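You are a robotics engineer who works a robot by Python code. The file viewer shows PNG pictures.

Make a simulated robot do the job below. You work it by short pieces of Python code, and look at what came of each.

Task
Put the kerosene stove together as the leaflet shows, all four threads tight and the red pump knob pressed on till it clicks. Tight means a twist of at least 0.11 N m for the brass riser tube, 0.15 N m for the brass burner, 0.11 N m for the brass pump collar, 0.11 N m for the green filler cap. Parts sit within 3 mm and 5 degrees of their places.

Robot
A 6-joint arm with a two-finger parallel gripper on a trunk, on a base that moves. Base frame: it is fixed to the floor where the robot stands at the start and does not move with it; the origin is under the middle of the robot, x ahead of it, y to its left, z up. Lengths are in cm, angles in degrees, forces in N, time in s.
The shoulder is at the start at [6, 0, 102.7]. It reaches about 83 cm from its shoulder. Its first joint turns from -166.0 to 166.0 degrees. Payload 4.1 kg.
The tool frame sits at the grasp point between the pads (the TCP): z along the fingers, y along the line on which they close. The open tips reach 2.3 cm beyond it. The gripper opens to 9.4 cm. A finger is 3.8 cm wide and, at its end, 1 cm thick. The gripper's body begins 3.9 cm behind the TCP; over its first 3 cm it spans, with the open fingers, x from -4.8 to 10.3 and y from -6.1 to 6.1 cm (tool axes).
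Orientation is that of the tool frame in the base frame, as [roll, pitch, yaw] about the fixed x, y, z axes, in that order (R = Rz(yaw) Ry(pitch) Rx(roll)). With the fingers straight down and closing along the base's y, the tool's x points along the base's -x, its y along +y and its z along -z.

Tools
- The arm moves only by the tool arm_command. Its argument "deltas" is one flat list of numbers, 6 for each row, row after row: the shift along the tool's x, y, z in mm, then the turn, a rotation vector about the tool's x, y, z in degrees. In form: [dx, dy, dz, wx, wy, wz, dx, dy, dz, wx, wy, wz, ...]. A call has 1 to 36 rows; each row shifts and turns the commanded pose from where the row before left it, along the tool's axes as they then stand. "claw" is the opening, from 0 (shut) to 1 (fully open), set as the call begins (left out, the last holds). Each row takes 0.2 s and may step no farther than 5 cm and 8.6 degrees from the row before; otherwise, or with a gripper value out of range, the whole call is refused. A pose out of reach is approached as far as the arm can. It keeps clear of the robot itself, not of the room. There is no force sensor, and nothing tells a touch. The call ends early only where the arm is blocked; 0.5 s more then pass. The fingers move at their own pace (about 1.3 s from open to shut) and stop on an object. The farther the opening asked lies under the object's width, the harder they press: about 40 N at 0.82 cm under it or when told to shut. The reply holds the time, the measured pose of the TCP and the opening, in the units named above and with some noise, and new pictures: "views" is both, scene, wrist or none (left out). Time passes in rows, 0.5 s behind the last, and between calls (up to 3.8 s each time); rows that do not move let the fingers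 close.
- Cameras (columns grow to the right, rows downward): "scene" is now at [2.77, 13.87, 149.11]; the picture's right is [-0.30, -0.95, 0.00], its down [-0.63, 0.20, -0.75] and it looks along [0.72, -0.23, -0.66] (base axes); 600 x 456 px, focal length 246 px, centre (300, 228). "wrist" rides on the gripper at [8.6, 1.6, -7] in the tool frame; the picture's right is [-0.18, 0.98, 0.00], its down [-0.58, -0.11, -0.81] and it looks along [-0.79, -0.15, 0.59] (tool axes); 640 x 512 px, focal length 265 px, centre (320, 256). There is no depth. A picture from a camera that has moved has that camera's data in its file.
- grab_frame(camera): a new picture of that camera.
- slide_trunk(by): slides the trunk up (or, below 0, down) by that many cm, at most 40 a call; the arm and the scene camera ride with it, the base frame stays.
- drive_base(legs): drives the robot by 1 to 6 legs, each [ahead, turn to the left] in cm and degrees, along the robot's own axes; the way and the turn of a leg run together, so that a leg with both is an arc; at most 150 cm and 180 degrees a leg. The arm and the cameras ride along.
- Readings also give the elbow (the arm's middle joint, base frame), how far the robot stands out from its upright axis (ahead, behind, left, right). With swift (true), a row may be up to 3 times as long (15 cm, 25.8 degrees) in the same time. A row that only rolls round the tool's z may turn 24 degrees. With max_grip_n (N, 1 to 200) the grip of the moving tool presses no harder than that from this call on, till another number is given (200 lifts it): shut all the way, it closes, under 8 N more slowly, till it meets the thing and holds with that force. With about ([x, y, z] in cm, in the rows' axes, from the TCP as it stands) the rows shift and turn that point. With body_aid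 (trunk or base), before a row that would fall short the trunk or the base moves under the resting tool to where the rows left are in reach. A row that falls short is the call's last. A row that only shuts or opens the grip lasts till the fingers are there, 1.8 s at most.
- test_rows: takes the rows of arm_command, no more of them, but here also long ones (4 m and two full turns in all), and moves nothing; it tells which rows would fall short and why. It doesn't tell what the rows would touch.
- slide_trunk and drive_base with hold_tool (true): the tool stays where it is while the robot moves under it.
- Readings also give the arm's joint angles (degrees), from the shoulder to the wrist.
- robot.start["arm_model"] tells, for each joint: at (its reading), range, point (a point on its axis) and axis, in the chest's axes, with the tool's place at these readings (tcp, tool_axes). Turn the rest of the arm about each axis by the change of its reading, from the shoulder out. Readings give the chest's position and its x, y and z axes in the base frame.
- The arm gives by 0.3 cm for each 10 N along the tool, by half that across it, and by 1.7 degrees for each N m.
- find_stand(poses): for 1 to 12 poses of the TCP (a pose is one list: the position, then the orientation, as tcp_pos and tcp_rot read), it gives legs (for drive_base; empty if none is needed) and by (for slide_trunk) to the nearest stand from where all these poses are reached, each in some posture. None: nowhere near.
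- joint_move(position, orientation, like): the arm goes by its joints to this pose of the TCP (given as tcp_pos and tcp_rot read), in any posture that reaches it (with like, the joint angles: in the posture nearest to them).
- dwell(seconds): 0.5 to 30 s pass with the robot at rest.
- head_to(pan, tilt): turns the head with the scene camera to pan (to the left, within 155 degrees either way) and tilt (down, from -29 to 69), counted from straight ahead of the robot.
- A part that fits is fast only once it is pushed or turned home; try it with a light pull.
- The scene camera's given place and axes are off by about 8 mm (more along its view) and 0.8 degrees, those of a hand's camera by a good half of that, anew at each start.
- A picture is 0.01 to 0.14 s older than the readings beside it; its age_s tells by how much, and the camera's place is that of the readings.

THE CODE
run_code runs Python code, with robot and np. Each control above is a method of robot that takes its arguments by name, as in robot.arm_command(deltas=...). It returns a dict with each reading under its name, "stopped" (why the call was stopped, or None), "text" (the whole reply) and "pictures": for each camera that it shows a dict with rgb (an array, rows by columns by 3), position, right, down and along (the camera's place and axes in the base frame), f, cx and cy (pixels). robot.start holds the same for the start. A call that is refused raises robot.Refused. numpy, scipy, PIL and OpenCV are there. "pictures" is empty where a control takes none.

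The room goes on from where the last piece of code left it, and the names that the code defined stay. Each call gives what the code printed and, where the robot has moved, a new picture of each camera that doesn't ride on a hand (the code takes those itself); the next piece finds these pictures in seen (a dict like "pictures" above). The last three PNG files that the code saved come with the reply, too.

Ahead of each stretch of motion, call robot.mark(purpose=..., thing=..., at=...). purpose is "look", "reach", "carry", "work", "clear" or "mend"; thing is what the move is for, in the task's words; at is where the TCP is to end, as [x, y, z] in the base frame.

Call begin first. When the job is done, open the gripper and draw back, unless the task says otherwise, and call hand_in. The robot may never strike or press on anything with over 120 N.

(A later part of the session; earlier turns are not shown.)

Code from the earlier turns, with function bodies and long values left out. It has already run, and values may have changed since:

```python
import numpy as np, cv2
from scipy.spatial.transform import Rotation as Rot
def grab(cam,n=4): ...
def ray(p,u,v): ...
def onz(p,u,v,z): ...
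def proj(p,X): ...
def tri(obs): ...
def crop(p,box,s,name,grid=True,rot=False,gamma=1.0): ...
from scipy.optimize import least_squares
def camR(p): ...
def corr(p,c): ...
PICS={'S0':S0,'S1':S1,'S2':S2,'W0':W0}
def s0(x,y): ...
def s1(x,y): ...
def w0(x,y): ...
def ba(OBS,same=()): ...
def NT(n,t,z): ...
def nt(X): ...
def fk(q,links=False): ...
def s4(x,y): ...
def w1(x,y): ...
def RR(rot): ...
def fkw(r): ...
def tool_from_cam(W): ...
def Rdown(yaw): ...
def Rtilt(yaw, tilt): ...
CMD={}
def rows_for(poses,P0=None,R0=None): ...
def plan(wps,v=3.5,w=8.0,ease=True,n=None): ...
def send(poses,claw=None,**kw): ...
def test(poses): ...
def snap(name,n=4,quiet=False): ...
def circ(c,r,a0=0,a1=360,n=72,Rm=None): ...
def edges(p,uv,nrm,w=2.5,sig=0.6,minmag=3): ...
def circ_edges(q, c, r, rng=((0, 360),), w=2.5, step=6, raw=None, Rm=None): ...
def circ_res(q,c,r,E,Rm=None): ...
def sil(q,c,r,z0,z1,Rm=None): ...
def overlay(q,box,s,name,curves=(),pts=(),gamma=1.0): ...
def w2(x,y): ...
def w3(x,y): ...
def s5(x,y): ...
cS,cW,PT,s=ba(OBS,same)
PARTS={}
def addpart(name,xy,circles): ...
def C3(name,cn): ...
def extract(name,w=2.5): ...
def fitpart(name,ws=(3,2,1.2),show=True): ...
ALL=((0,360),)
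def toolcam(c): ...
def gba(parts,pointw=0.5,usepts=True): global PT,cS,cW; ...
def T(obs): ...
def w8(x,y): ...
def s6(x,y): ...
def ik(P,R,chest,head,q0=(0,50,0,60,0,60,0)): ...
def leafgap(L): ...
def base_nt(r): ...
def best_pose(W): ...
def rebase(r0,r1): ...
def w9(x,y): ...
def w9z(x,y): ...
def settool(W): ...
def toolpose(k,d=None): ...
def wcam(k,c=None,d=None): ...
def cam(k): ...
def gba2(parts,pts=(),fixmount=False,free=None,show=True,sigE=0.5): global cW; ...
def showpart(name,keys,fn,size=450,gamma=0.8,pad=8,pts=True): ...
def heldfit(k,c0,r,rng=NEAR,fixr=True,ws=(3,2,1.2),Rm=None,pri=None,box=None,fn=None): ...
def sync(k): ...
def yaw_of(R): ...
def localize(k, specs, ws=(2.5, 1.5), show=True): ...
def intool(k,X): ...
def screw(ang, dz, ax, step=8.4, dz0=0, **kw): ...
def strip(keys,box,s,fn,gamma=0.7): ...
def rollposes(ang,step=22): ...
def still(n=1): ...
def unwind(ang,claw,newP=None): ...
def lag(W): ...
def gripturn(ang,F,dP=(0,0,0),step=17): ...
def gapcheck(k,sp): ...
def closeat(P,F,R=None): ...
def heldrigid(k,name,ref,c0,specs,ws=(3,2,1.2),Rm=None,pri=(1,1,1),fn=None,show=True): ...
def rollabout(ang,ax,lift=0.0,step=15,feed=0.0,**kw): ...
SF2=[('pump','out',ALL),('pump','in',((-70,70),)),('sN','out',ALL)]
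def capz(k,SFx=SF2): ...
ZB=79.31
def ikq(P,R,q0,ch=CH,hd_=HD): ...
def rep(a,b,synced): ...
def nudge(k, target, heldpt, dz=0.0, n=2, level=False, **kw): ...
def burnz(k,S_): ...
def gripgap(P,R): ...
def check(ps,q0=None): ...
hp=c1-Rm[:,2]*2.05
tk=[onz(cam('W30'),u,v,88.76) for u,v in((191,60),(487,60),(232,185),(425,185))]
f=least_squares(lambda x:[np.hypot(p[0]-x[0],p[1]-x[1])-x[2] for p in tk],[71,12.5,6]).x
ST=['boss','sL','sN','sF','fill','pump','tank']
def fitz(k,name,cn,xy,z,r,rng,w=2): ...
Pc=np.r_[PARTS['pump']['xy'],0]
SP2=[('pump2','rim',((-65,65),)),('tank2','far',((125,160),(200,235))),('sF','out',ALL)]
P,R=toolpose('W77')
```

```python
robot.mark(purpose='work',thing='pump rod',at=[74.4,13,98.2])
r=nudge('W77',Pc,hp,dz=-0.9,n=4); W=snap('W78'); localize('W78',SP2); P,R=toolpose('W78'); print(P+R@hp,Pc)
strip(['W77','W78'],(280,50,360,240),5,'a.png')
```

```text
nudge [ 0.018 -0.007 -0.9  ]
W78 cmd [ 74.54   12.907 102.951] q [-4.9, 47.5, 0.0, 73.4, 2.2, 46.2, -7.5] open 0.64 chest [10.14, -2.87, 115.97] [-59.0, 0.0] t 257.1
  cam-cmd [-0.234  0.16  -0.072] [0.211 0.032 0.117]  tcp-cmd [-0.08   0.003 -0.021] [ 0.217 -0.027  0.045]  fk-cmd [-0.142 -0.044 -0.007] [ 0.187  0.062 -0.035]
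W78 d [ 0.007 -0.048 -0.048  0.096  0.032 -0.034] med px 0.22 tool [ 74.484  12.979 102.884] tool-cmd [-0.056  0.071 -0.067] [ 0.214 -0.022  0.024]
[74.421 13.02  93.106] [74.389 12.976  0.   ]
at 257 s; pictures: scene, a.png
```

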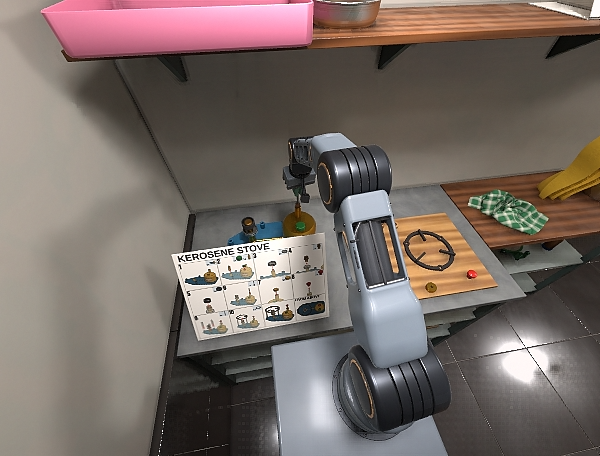

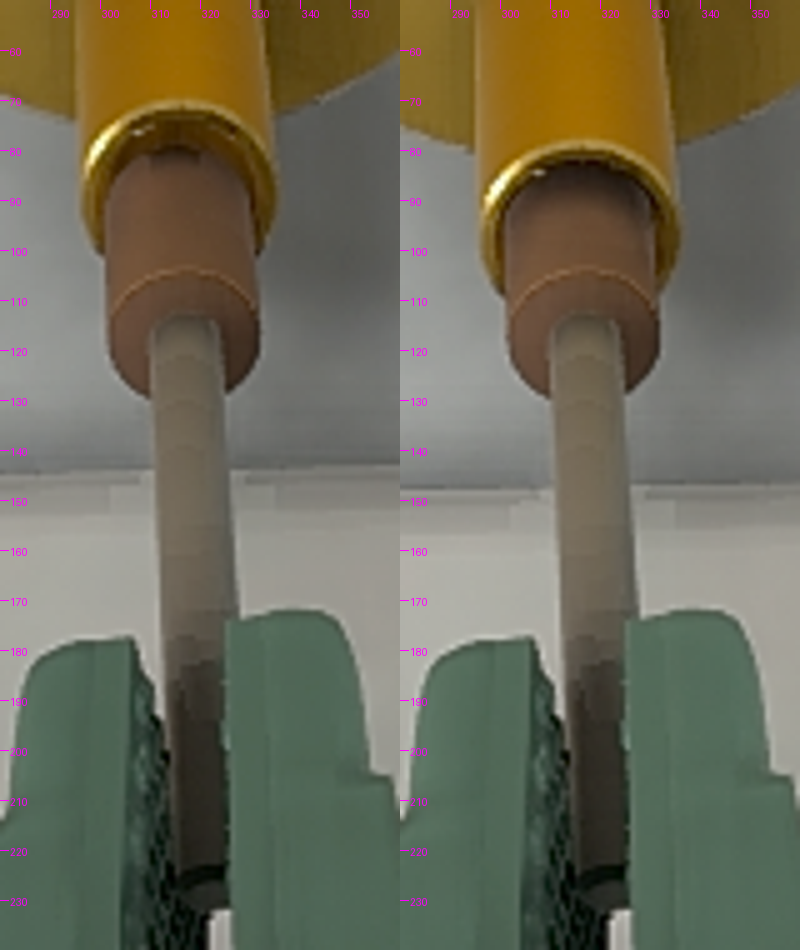

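```python
r=nudge('W78',Pc,hp,dz=-4.1,n=7); W=snap('W79'); localize('W79',SP2); P,R=toolpose('W79'); print(P+R@hp,Pc)
if (P-CMD['P'])[2]<0.15:
    r=nudge('W79',Pc,hp,dz=-0.65,n=3); W=snap('W80'); localize('W80',SP2); P,R=toolpose('W80'); print(P+R@hp,Pc)
    strip(['W79','W80'],(280,90,360,240),5,'a.png')
else: strip(['W78','W79'],(280,50,360,240),5,'a.png')
```

```text
nudge [-0.032 -0.045 -4.1  ]
W79 cmd [74.508 12.863 98.851] q [-5.0, 51.2, 0.0, 74.4, 2.2, 41.1, -7.7] open 0.64 chest [10.14, -2.87, 115.97] [-59.0, 0.0] t 258.8
  cam-cmd [-0.144  0.15  -0.064] [ 0.118 -0.378  0.022]  tcp-cmd [-0.128  0.057 -0.021] [ 0.137 -0.376  0.   ]  fk-cmd [-0.138  0.057 -0.035] [ 0.135 -0.361  0.097]
W79 d [-0.    -0.029 -0.028  0.062  0.034 -0.053] med px 0.24 tool [74.433 12.984 98.758] tool-cmd [-0.075  0.122 -0.093] [ 0.125 -0.403  0.005]
[74.436 13.011 88.98 ] [74.389 12.976  0.   ]
nudge [-0.047 -0.035 -0.65 ]
W80 cmd [74.461 12.828 98.201] q [-4.8, 51.3, 0.0, 74.6, 2.5, 40.6, -8.0] open 0.64 chest [10.12, -3.01, 115.85] [-59.0, 0.0] t 259.6
  cam-cmd [-0.035  0.179  0.573] [ 0.323 -0.549  0.063]  tcp-cmd [-0.181  0.002  0.419] [ 0.388 -0.498 -0.054]  fk-cmd [-0.055 -0.182  0.364] [ 0.347 -0.573  0.008]
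W80 d [ 0.02  -0.031 -0.03   0.021  0.095 -0.043] med px 0.25 tool [74.392 12.923 98.61 ] tool-cmd [-0.069  0.095  0.409] [ 0.36  -0.574 -0.001]
[74.424 12.99  88.832] [74.389 12.976  0.   ]
at 260 s; pictures: scene, a.png
```

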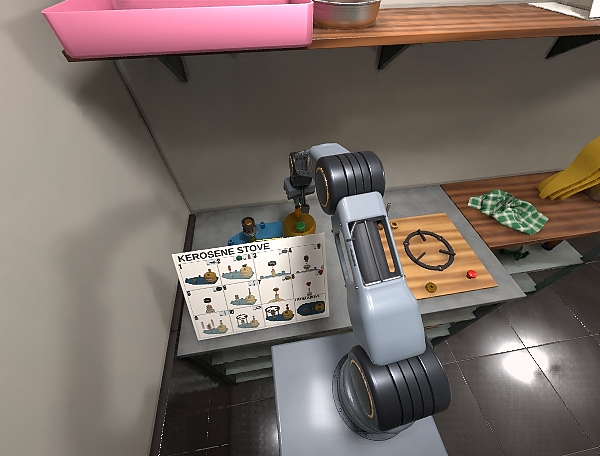

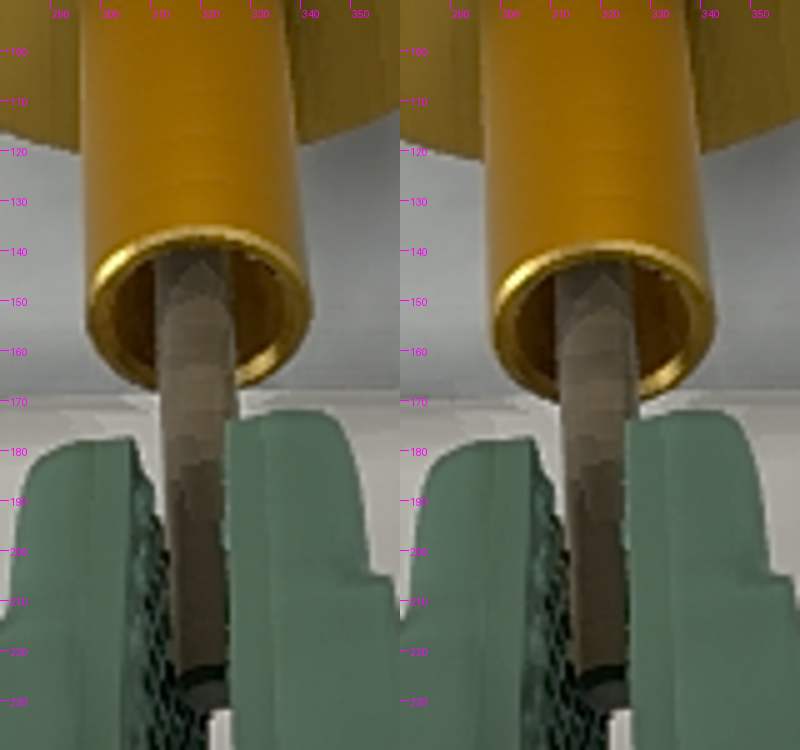

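```python
robot.mark(purpose='clear',thing='pump rod',at=[74.4,13,104])
r=send([(CMD['P']+[0,0,0.35],CMD['R'])]+[(CMD['P']+[0,0,0.35],CMD['R'])]*3,claw=0.3); W=snap('W81',quiet=True)
CMD['P']=CMD['P']+[-0.06,0.06,-0.08]; CMD['R']=Rot.from_rotvec(np.radians([0.12,-0.12,0.0])).as_matrix()@CMD['R']
Lc=PT['collar'].copy(); print(Lc); Lc[2]=0
robot.mark(purpose='reach',thing='brass pump collar',at=list(Lc+[0,0,82]))
ps=plan([(CMD['P']+[0,0,4],None),(NT(71,-9,103.5),Rtilt(220,-8)),(NT(55,-29,100),Rtilt(255,-2)),(Lc+[0,0,89],Rdown(278))],v=4.3); test(ps); check(ps)
r=send(ps,claw=0.56); W=snap('W82')
addpart('collar',Lc,{'top':[80.75,1.72],'hole':[80.75,0.42],'bot':[ZB,1.72]})
showpart('collar',['W0','W2','W82'],'b.png',size=500); crop(W,(0,0,640,330),2,'a.png'); strip(['W80','W81'],(280,90,360,240),5,'c.png')
```

```text
[ 47.872 -33.417  80.564]
every row is in reach
ik err 0.0 arm gap 20.7 hand gap 6.2 min elbow 73.0 max J6 143.0 min J5 29.0 end q [  54.   47.  104.    0.   29. -143.] rows 18
W82 cmd [ 47.872 -33.417  89.   ] q [53.6, 47.2, 0.0, 103.9, -0.1, 28.9, -142.7] open 5.28 chest [10.21, -2.89, 115.87] [-59.0, 0.0] t 264.7
  cam-cmd [ 0.053 -0.11   0.023] [-0.112 -0.018  0.075]  tcp-cmd [ 0.238 -0.123  0.   ] [-0.099 -0.014  0.1  ]  fk-cmd [ 0.088 -0.085 -0.022] [-0.026  0.042  0.074]
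at 265 s; pictures: scene, b.png, a.png, c.png
```

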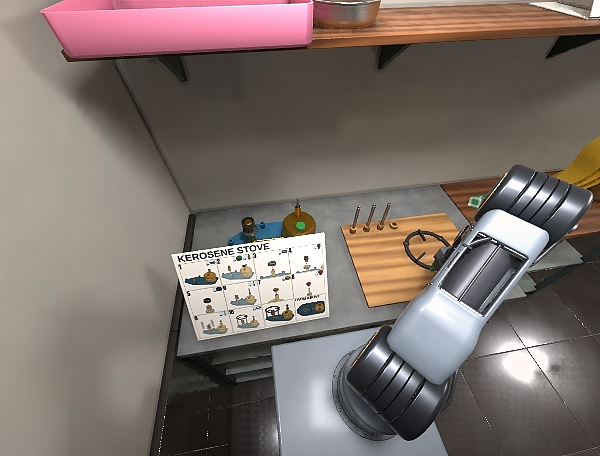

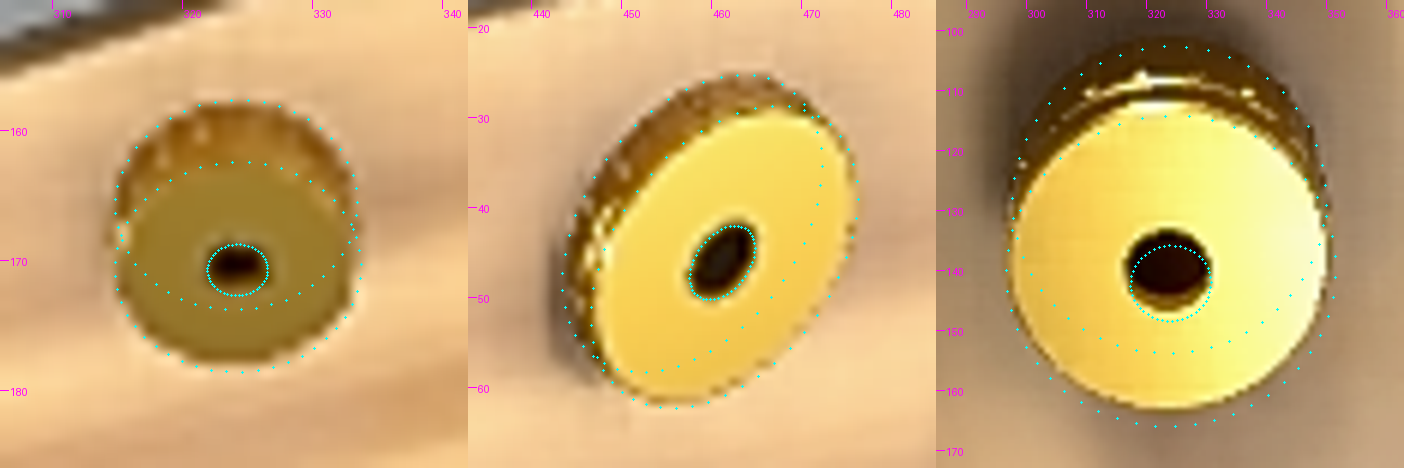

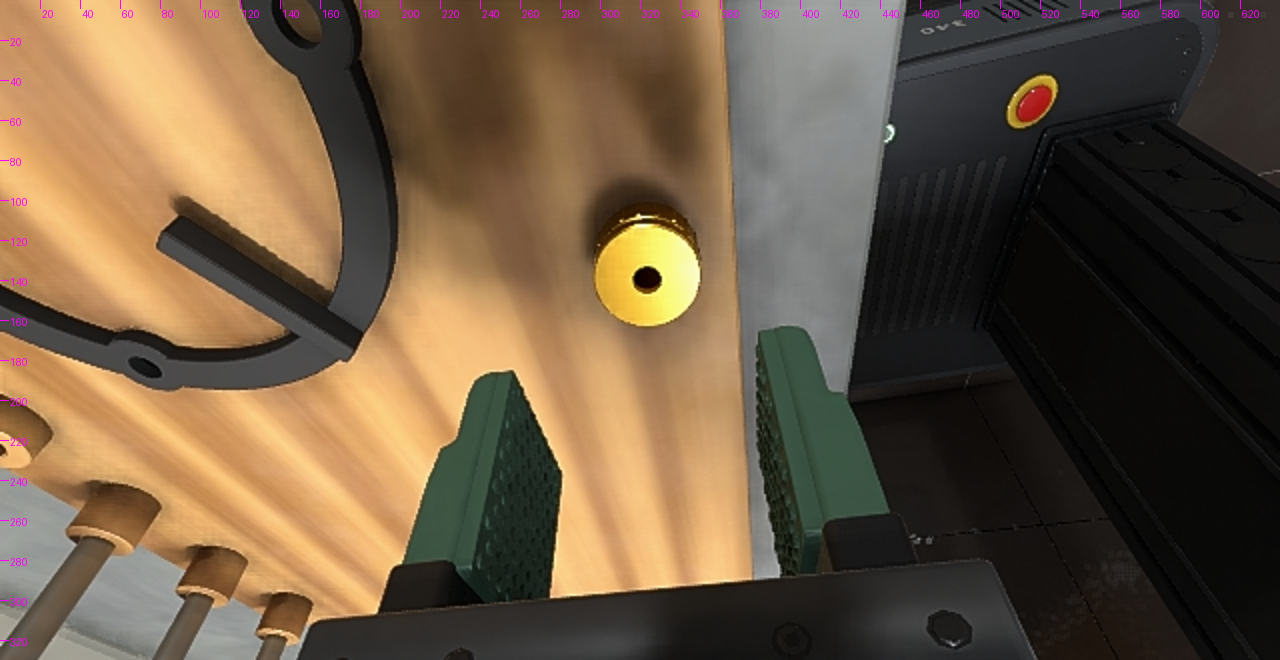

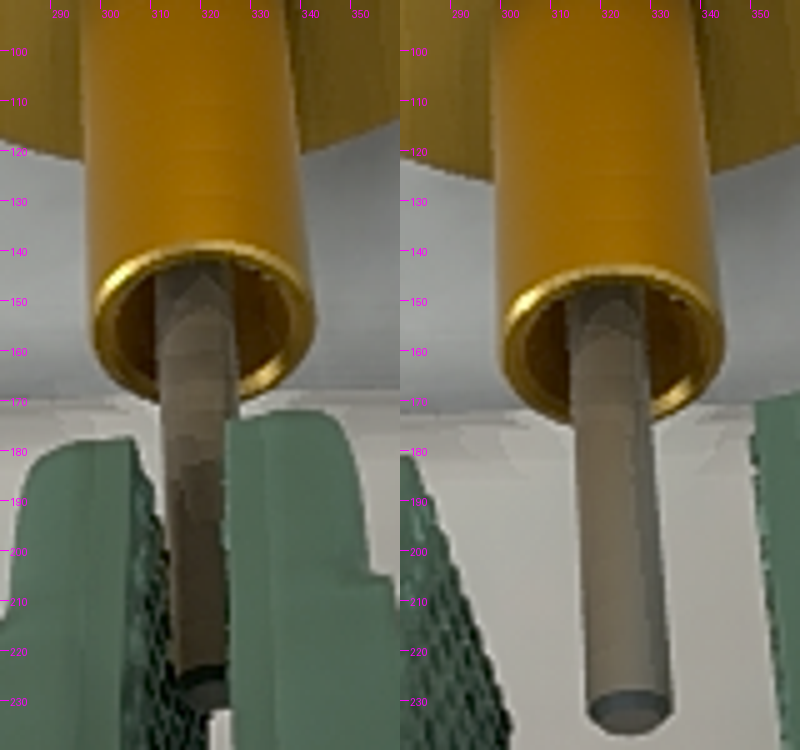

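```python
import inspect
from PIL import Image
Image.fromarray(np.clip(PICS['W82']['rgb'],0,255).astype(np.uint8)).resize((1280,1024),Image.BICUBIC).save('a.png')
PARTS['collar']['c']={'top':[80.55,1.65],'hole':[80.55,0.44],'bot':[79.31,1.65]}
showpart('collar',['W0','W2','W82'],'b.png',size=500)
```

```text
at 265 s; pictures: a.png, b.png
```

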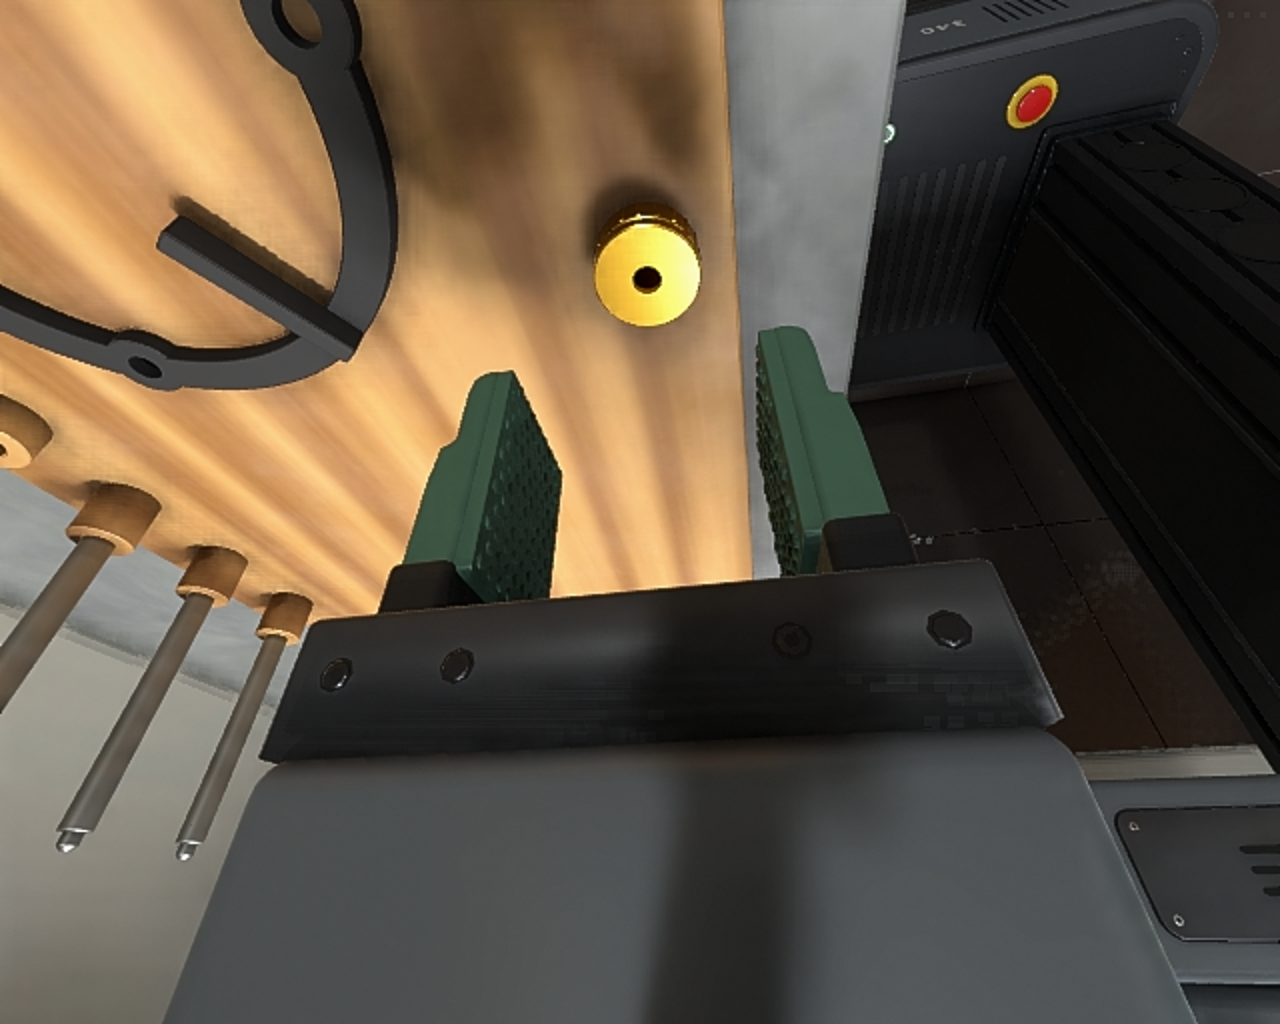

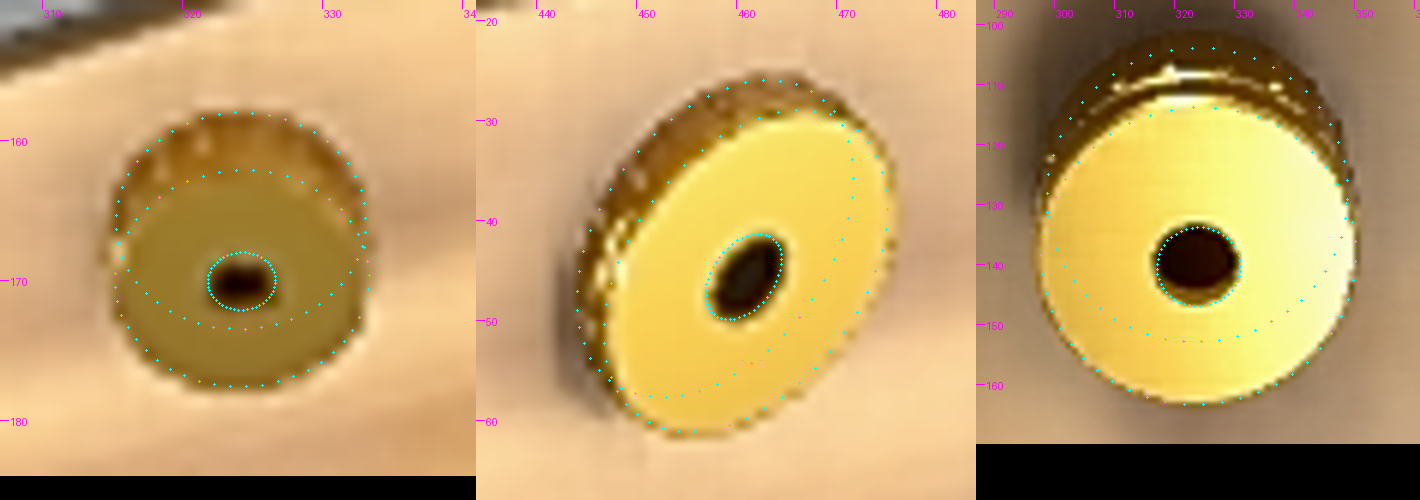

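```python
PARTS['collar']['c']={'top':[80.55,1.67],'hole':[80.55,0.44]}
PARTS['collar']['spec']=[('W82','top',ALL),('W82','hole',ALL),('W2','top',ALL),('W2','hole',ALL),('W0','top',((90,270),))]
fitpart('collar')
showpart('collar',['W0','W2','W82'],'b.png',size=500)
print(toolpose('W82'))
crop(cam('W82'),(285,85,365,175),10,'a.png',gamma=0.6)
```

```text
collar [ 47.904 -33.425] {'top': [80.532, 1.657], 'hole': [80.53, 0.449]} med px 0.265
(array([ 47.998, -33.523,  89.   ]), array([[ 0.141, -0.99 ,  0.   ],
       [-0.99 , -0.141, -0.002],
       [ 0.002,  0.   , -1.   ]]))
at 265 s; pictures: b.png, a.png
```

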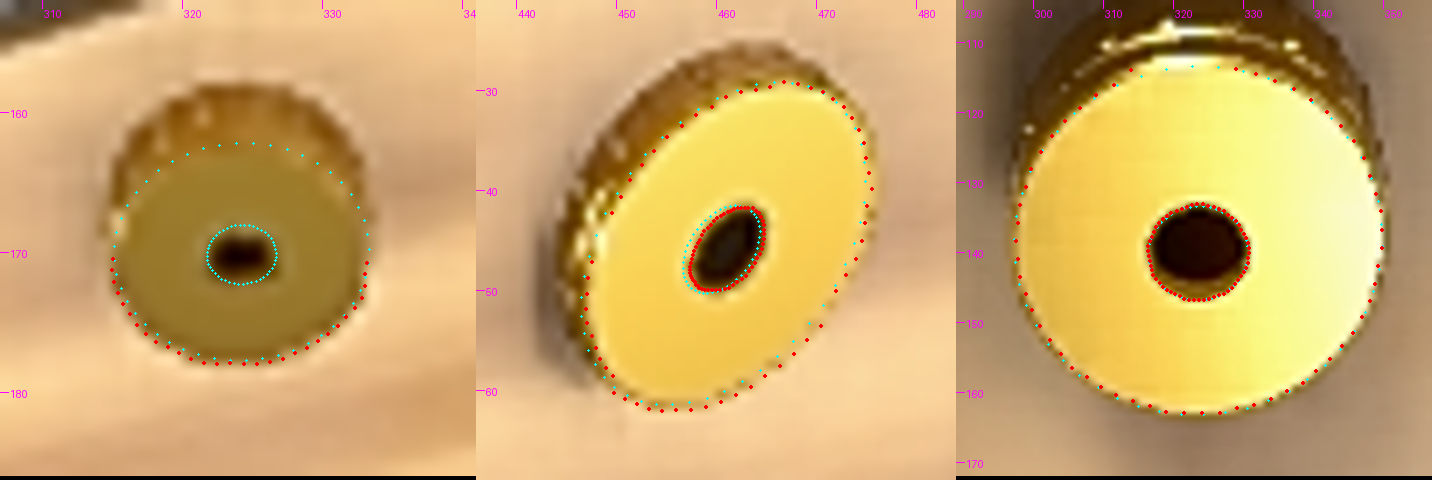

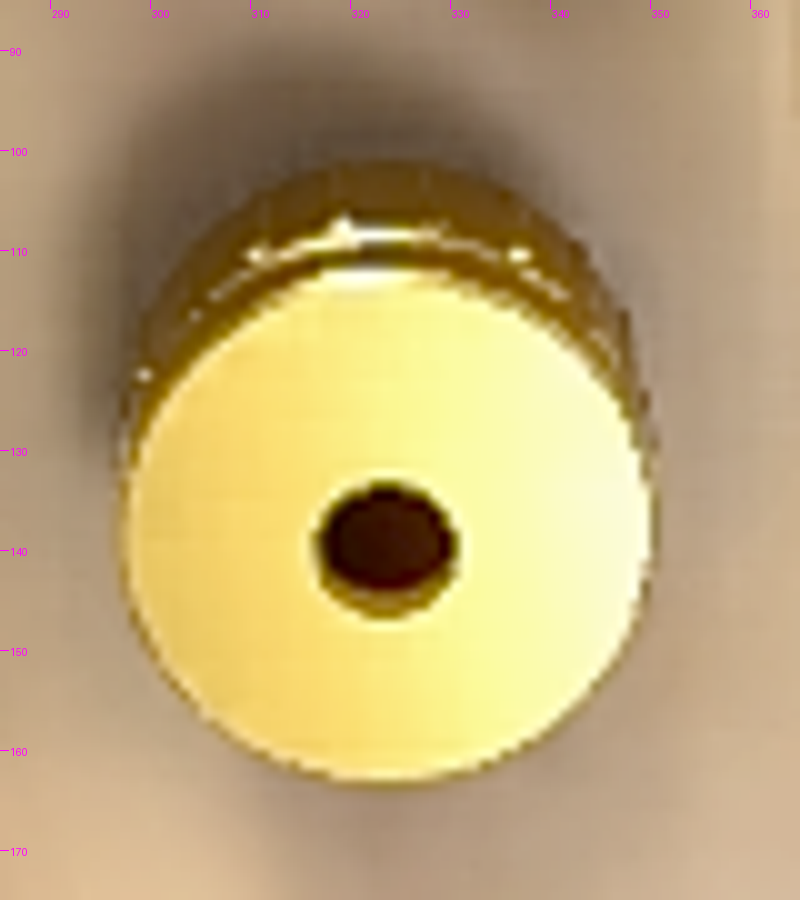

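```python
Cc=PARTS['collar']['xy']
robot.mark(purpose='reach',thing='brass pump collar',at=[float(Cc[0]),float(Cc[1]),81.95])
ps=plan([(np.r_[Cc-[0.06,-0.05],81.95],None)],v=2.5); check(ps)
send(ps); snap('W83')
P,R=toolpose('W83'); print(P, intool('W83',np.r_[Cc,80.53]))
c=heldrigid('W83','collar','top',intool('W83',np.r_[Cc,80.53]),[('top',((-60,60),(120,240))),('hole',ALL)],fn='a.png')
print(P+R@c)
```

```text
ik err 0.0 arm gap 36.8 hand gap 32.7 min elbow 99.0 max J6 143.0 min J5 22.0 end q [  54.   58.   99.    0.   22. -143.] rows 5
W83 cmd [ 47.844 -33.375  81.95 ] q [53.5, 58.1, 0.0, 98.8, -0.1, 23.0, -142.5] open 5.28 chest [10.2, -2.87, 115.87] [-59.0, 0.0] t 266.0
  cam-cmd [0.267 0.006 0.09 ] [-0.203 -0.163 -0.045]  tcp-cmd [ 0.316 -0.265  0.12 ] [-0.099 -0.014 -0.   ]  fk-cmd [ 0.292 -0.177  0.078] [-0.095 -0.04  -0.021]
[ 48.136 -33.52   82.046] [-0.131  0.219  1.515]
W83 collar in tool [-0.122  0.188  1.391] sd [0.039 0.007 0.037] med 0.145
[ 47.935 -33.429  80.654]
at 266 s; pictures: scene, a.png
```

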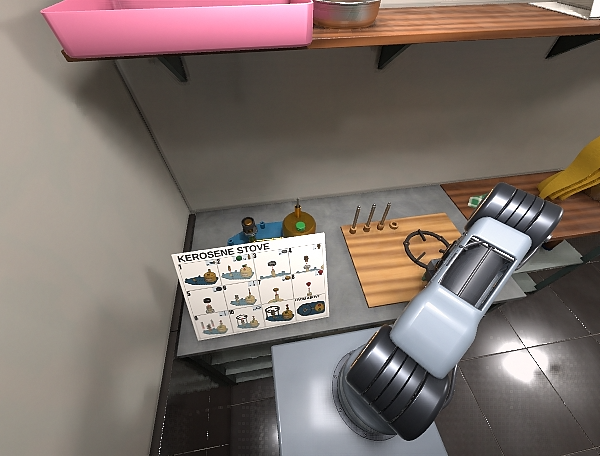

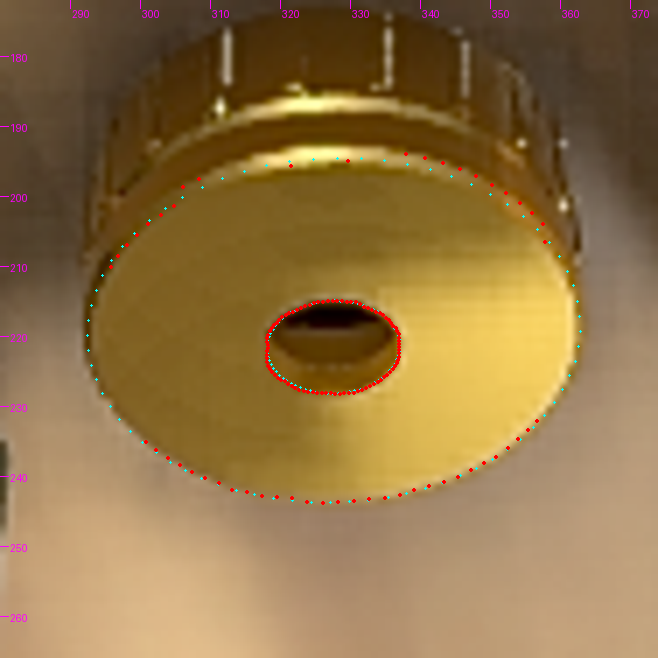

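```python
P,R=toolpose('W83')
d=R@np.array([-0.17,0.19,0.08]); print(d)
closeat(CMD['P']+d,20); snap('W84')
P,R=toolpose('W84'); print(P,intool('W84',np.r_[Cc,80.53]))
cC=heldrigid('W84','collar','top',np.array([0,0,1.35]),[('top',((120,240),)),('hole',ALL)],fn='a.png')
print(P+R@cC)
crop(cam('W84'),(250,140,410,290),6,'b.png',gamma=0.7)
```

```text
[-0.212  0.142 -0.081]
W84 cmd [ 47.632 -33.233  81.869] q [53.6, 58.1, 0.0, 99.3, -0.1, 22.5, -142.6] open 3.36 chest [10.2, -2.88, 115.87] [-59.0, 0.0] t 267.4
  cam-cmd [0.257 0.011 0.11 ] [-0.07   0.011  0.092]  tcp-cmd [ 0.298 -0.167  0.001] [-0.099 -0.014 -0.   ]  fk-cmd [ 0.265 -0.202  0.015] [-0.094 -0.04  -0.021]
[ 47.905 -33.353  81.911] [0.07  0.012 1.381]
W84 collar in tool [0.017 0.018 1.274] sd [0.043 0.008 0.04 ] med 0.138
[ 47.89  -33.373  80.637]
at 267 s; pictures: scene, a.png, b.png
```

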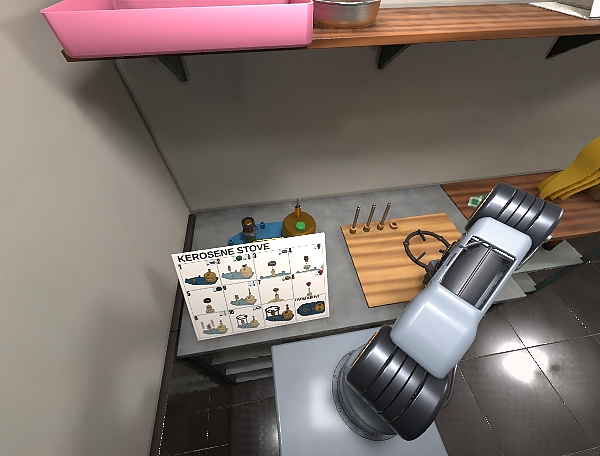

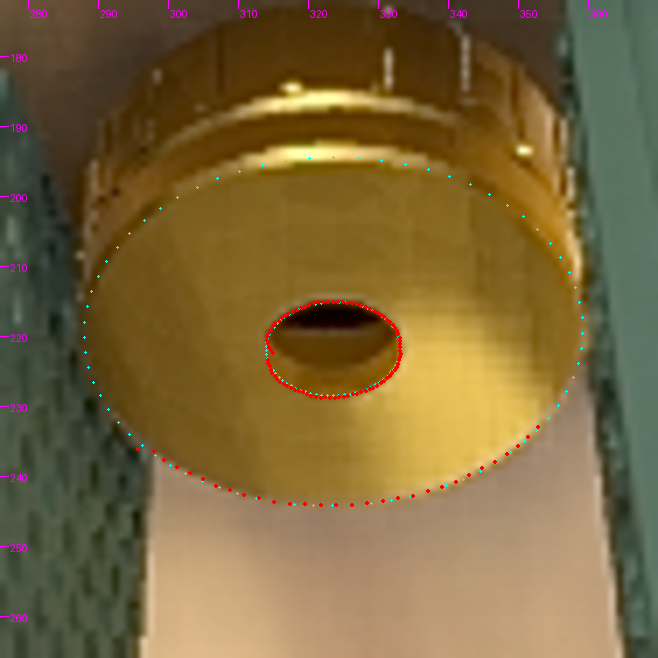

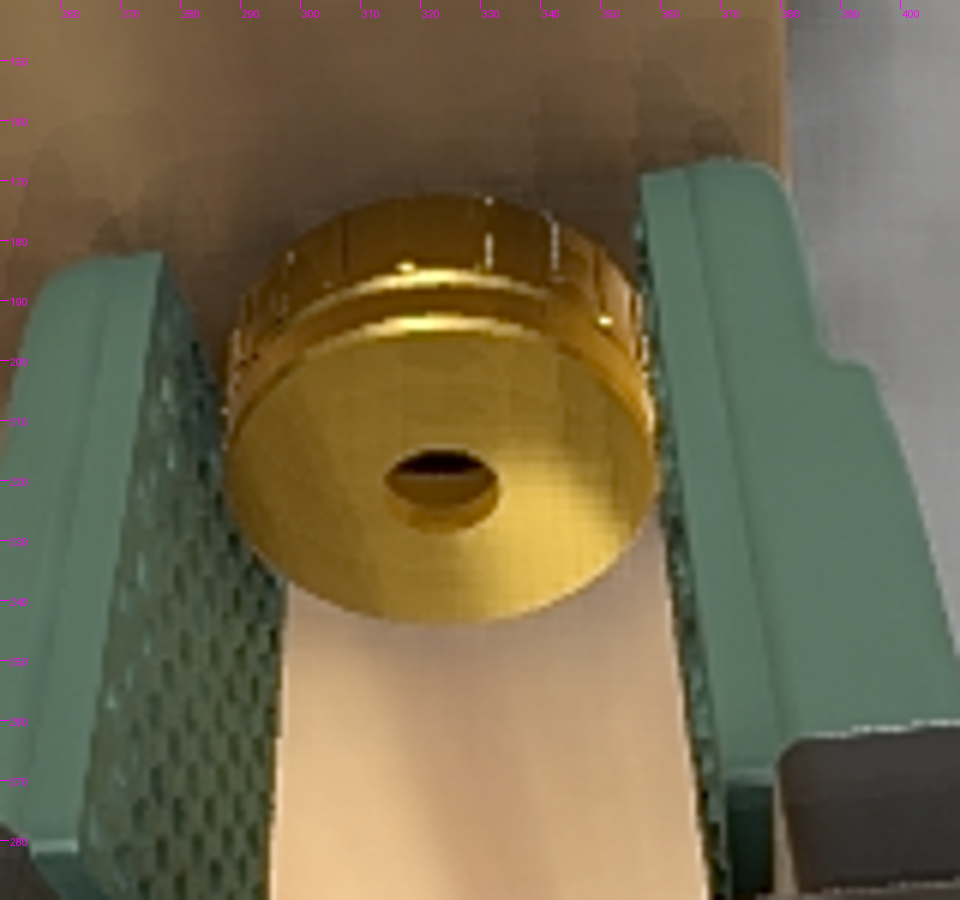

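```python
Pc=np.array([74.389,12.976])
robot.mark(purpose='carry',thing='brass pump collar',at=[74.39,12.98,95.3])
P0=CMD['P'].copy()
ps=plan([(P0+[0,0,4],None),(NT(52,-33,98.5),Rdown(300)),(NT(70,-12,103.3),Rdown(335)),(np.r_[Pc,103.6],Rdown(354))],v=4.0); check(ps); print(test(ps))
```

```text
ik err 0.0 arm gap 23.6 hand gap 14.2 min elbow 57.0 max J6 160.0 min J5 23.0 end q [  -6.   55.   57.    0.   67. -160.] rows 19
every row is in reach
None
at 267 s; pictures: scene
```

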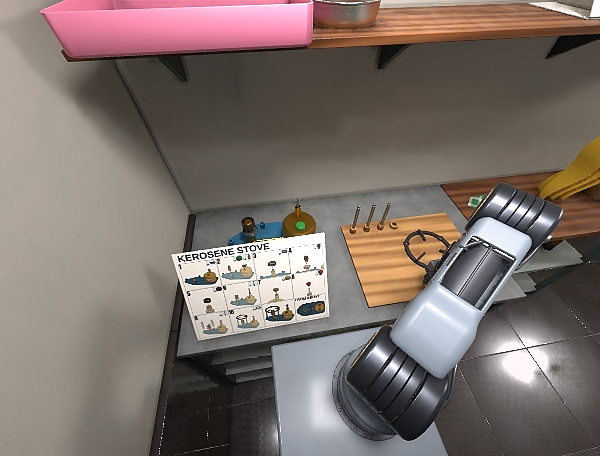

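```python
print(min(p[2] for p,_ in ps if nt(p)[0]>62))
send(ps); snap('W85')
cC2=heldrigid('W85','collar','top',cC,[('top',((120,240),)),('hole',ALL)])
localize('W85',SF2)
q=cam('W85')
overlay(q,(230,60,430,280),5,'a.png',[circ(np.r_[Pc,97.7],0.38),circ(*C3('pump','out')),circ(*C3('pump','in'))],gamma=0.7)
```

```text
102.16102711476134
W85 cmd [ 74.389  12.976 103.6  ] q [-5.5, 55.1, 0.0, 57.2, -0.3, 67.7, -159.6] open 3.33 chest [10.21, -2.87, 115.87] [-59.0, 0.0] t 271.8
  cam-cmd [0.045 0.171 0.123] [-0.366 -0.004  0.139]  tcp-cmd [ 0.131 -0.086  0.07 ] [-0.309 -0.068  0.1  ]  fk-cmd [ 0.095 -0.054  0.022] [-0.274 -0.059  0.097]
W85 collar in tool [0.09  0.025 1.212] sd [0.045 0.009 0.041] med 0.199
W85 d [ 0.007 -0.009 -0.02  -0.062  0.04   0.055] med px 0.35 tool [ 74.417  13.026 103.727] tool-cmd [0.028 0.05  0.127] [-0.329 -0.036  0.103]
at 272 s; pictures: scene, a.png
```

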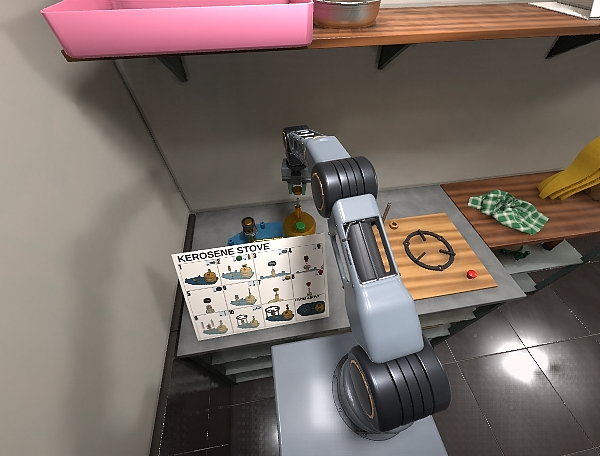

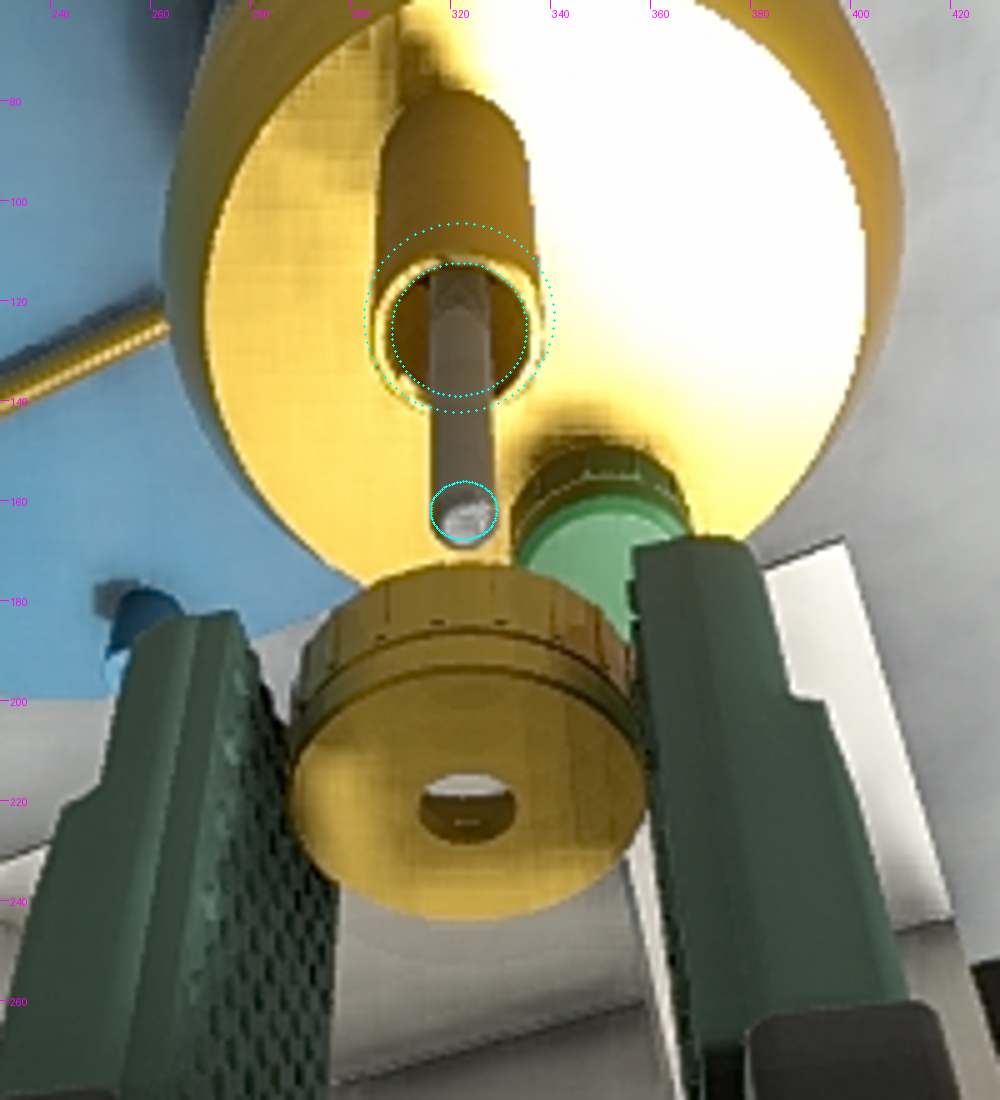

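```python
print(PARTS['pump']['xy'],PARTS['pump']['c'],PARTS['pump2']['xy'],PARTS['pump2']['c'],PARTS['rod']['xy'],PARTS['rod']['c'])
for k in ['W76','W77','W78','W79','W80','W81']:
    if k in PICS: print(k,toolpose(k)[0],PICS[k]['r']['opening'])
addpart('rodt',Pc.copy(),{'top':[97.7,0.38],'t2':[97.4,0.38]})
PARTS['rodt']['obs']={}
showpart('rodt',['W79','W80','W81','W85'],'a.png',size=400,pad=10)
```

```text
[74.389 12.976] {'out': [np.float64(93.45883699082269), np.float64(1.2698955378510235)], 'in': [np.float64(93.69188271842641), np.float64(0.8958530087888441)]} [74.389 12.976] {'rim': [np.float64(93.69982364315031), np.float64(1.1622898191634647)]} [ 76.359 -27.552] {'piston': [np.float64(81.3668561652229), np.float64(0.8599525315120689)]}
W76 [ 74.282  12.931 103.826] 0.64
W77 [ 74.431  12.946 103.646] 0.64
W78 [ 74.484  12.979 102.884] 0.64
W79 [74.433 12.984 98.758] 0.64
W80 [74.392 12.923 98.61 ] 0.64
W81 [74.289 12.864 98.462] 2.86
at 272 s; pictures: a.png
```

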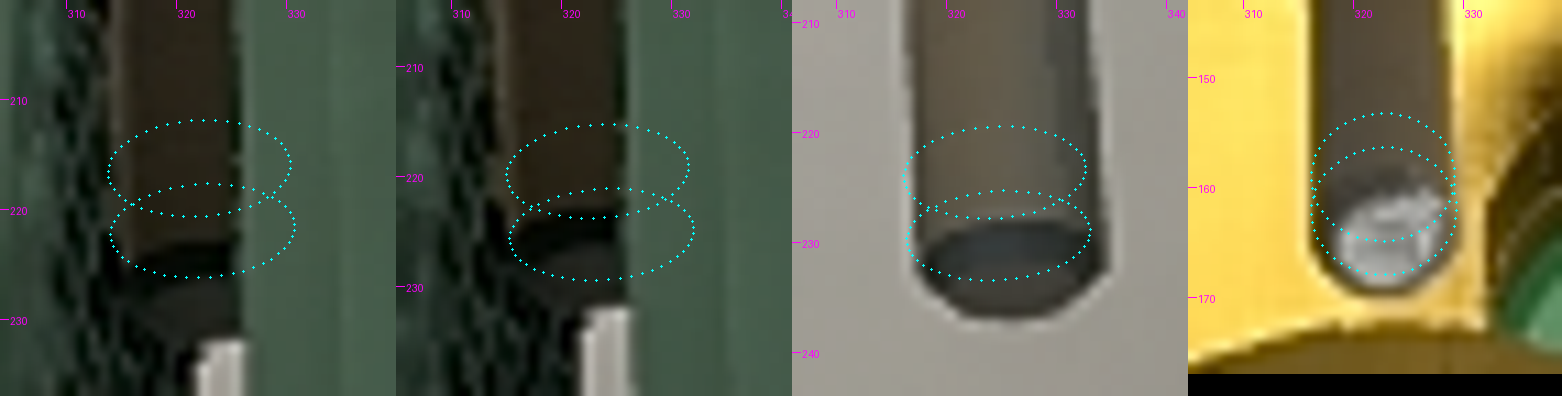

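```python
cC=np.array([0.05,0.02,1.25])
P,R=toolpose('W85'); print('held',P+R@cC)
nudge('W85',Pc,cC,dz=99.8-P[2],n=4,level=True); snap('W86')
fitz('W85','pump3','out',Pc,93.6,1.19,((-75,75),))
SF3=[('pump3','out',((-75,75),)),('pump','in',((-70,70),)),('sN','out',ALL)]
localize('W86',SF3)
P,R=toolpose('W86'); print('held',P+R@cC-np.r_[Pc,0])
q=cam('W86')
overlay(q,(230,90,430,280),5,'a.png',[circ(np.r_[Pc,97.85],0.38),circ(np.r_[Pc,95.5],0.38),circ(*C3('pump3','out')),circ(*C3('pump','in'))],gamma=0.7)
```

```text
held [ 74.466  12.994 102.477]
nudge [-0.076 -0.025 -3.927]
W86 cmd [74.313 12.951 99.673] q [-5.4, 57.9, 0.0, 59.1, 0.3, 63.0, -159.9] open 3.33 chest [10.22, -2.87, 115.87] [-59.0, 0.0] t 272.9
  cam-cmd [-0.118  0.13  -0.037] [-0.124 -0.124  0.108]  tcp-cmd [-0.103  0.019  0.067] [-0.031 -0.068  0.1  ]  fk-cmd [-0.018 -0.016 -0.056] [-0.08   0.038  0.048]
pump3 out 93.989 1.21
W86 d [ 0.013 -0.008 -0.02   0.008  0.038  0.037] med px 0.28 tool [74.242 13.034 99.701] tool-cmd [-0.071  0.083  0.028] [-0.083 -0.088  0.074]
held [-0.098  0.038 98.451]
at 273 s; pictures: scene, a.png
```

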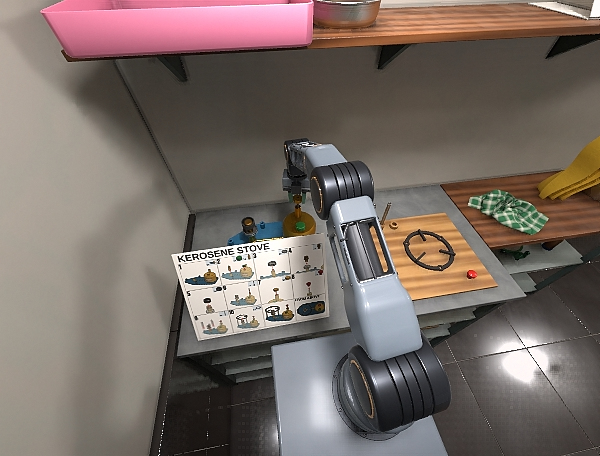

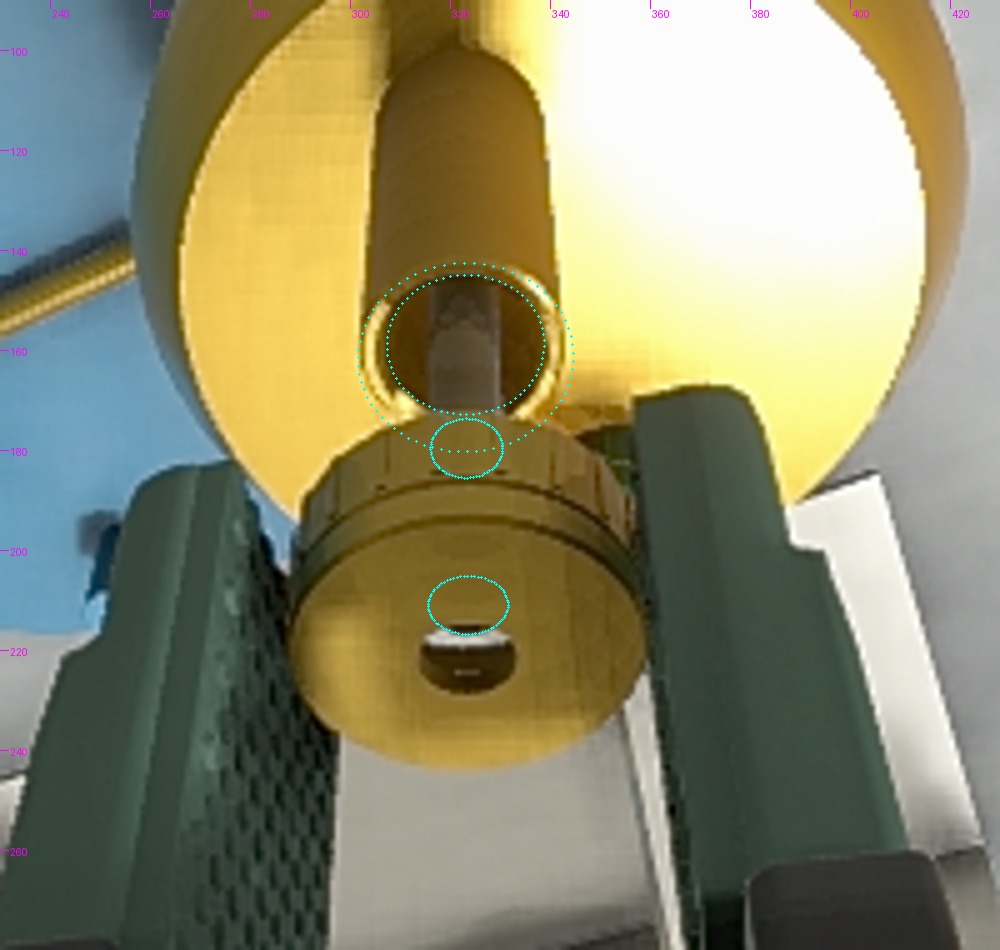

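```python
P,R=toolpose('W86'); h=P+R@cC
d=np.r_[(Pc-h[:2])*0.85,0]
P0=CMD['P'].copy()
ps=[(P0+d+[0,0,-z],CMD['R'].copy()) for z in (0.1,0.3,0.55,0.85,1.2)]
send(ps); snap('W87')
localize('W87',[('pump','in',((-60,60),)),('sN','out',ALL)])
P,R=toolpose('W87'); print('held',P+R@cC-np.r_[Pc,0])
heldrigid('W87','collar','top',cC,[('top',((120,240),(-60,60)))],pri=(0.1,1,0.1))
q=cam('W87')
overlay(q,(260,120,390,260),7,'a.png',[circ(np.r_[Pc,97.85],0.38),circ(*C3('pump','in'))],gamma=0.7)
```

```text
W87 cmd [74.397 12.919 98.473] q [-5.3, 59.3, 0.0, 58.8, 0.2, 61.9, -160.0] open 3.33 chest [10.21, -2.87, 115.87] [-59.0, 0.0] t 274.2
  cam-cmd [ 0.009  0.199 -0.113] [-0.178 -0.015  0.017]  tcp-cmd [-0.057 -0.079 -0.103] [-0.02   0.032  0.1  ]  fk-cmd [ 0.003 -0.091 -0.159] [-0.168  0.016  0.09 ]
W87 d [ 0.001 -0.002 -0.006 -0.077  0.006  0.056] med px 0.21 tool [74.305 12.934 98.404] tool-cmd [-0.092  0.016 -0.069] [-0.143 -0.001  0.042]
held [-0.037 -0.063 97.154]
W87 collar in tool [-0.055 -0.001  1.349] sd [0.025 0.008 0.024] med 0.035
at 274 s; pictures: scene, a.png
```

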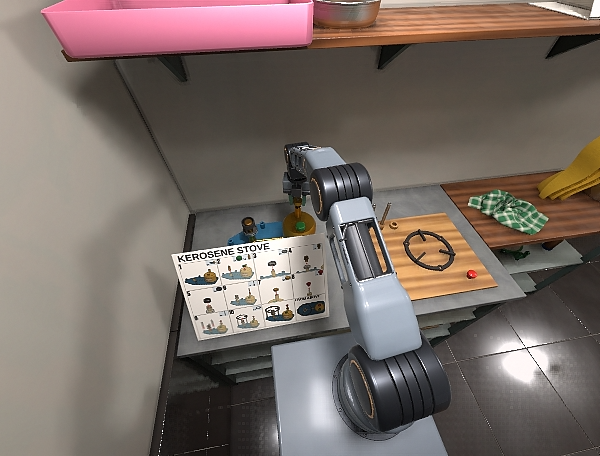

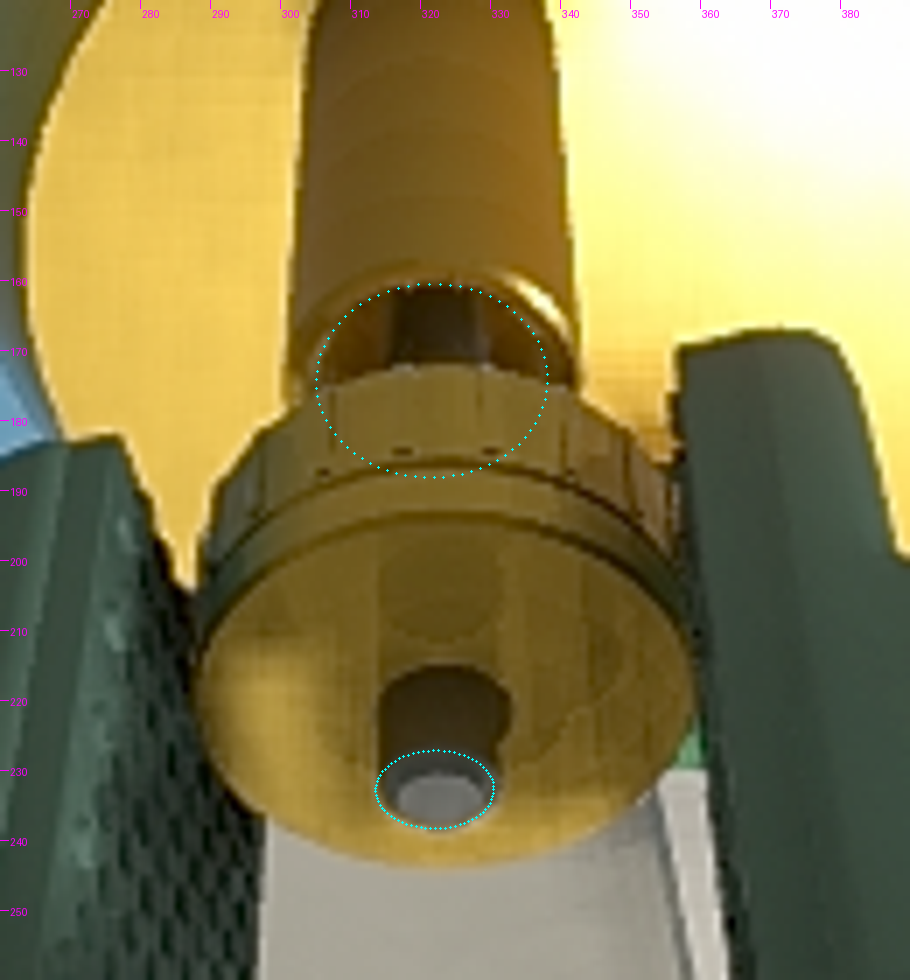

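```python
P0=CMD['P'].copy(); d=np.array([0.05,0.06,0])
ps=[(P0+d+[0,0,-z],CMD['R'].copy()) for z in (0.4,1.0,1.5,1.8,1.95)]
send(ps); snap('W88')
localize('W88',[('sN','out',ALL)])
P,R=toolpose('W88'); print('held',P+R@cC-np.r_[Pc,0])
heldrigid('W88','collar','top',cC,[('top',((120,240),(-60,60)))],pri=(0.1,1,0.1))
q=cam('W88')
overlay(q,(260,120,390,290),6,'a.png',[circ(np.r_[Pc,97.85],0.38),circ(np.r_[Pc,92],1.17),circ(np.r_[Pc,88.75],1.17)],gamma=0.7)
```

```text
W88 cmd [74.447 12.979 96.523] q [-5.3, 61.2, 0.0, 58.5, 0.3, 60.2, -160.0] open 3.33 chest [10.21, -2.86, 115.87] [-59.0, 0.0] t 275.5
  cam-cmd [-0.022  0.002 -0.079] [-0.155 -0.13   0.151]  tcp-cmd [-0.027 -0.049  0.017] [-0.02   0.032  0.1  ]  fk-cmd [ 0.018 -0.098 -0.039] [-0.063 -0.061  0.035]
W88 d [-0.008  0.003  0.01  -0.03  -0.058 -0.009] med px 0.26 tool [74.406 12.872 96.481] tool-cmd [-0.041 -0.106 -0.042] [-0.118 -0.081  0.127]
held [ 0.066 -0.124 95.231]
W88 collar in tool [-0.045  0.002  1.335] sd [0.027 0.009 0.027] med 0.053
at 276 s; pictures: scene, a.png
```

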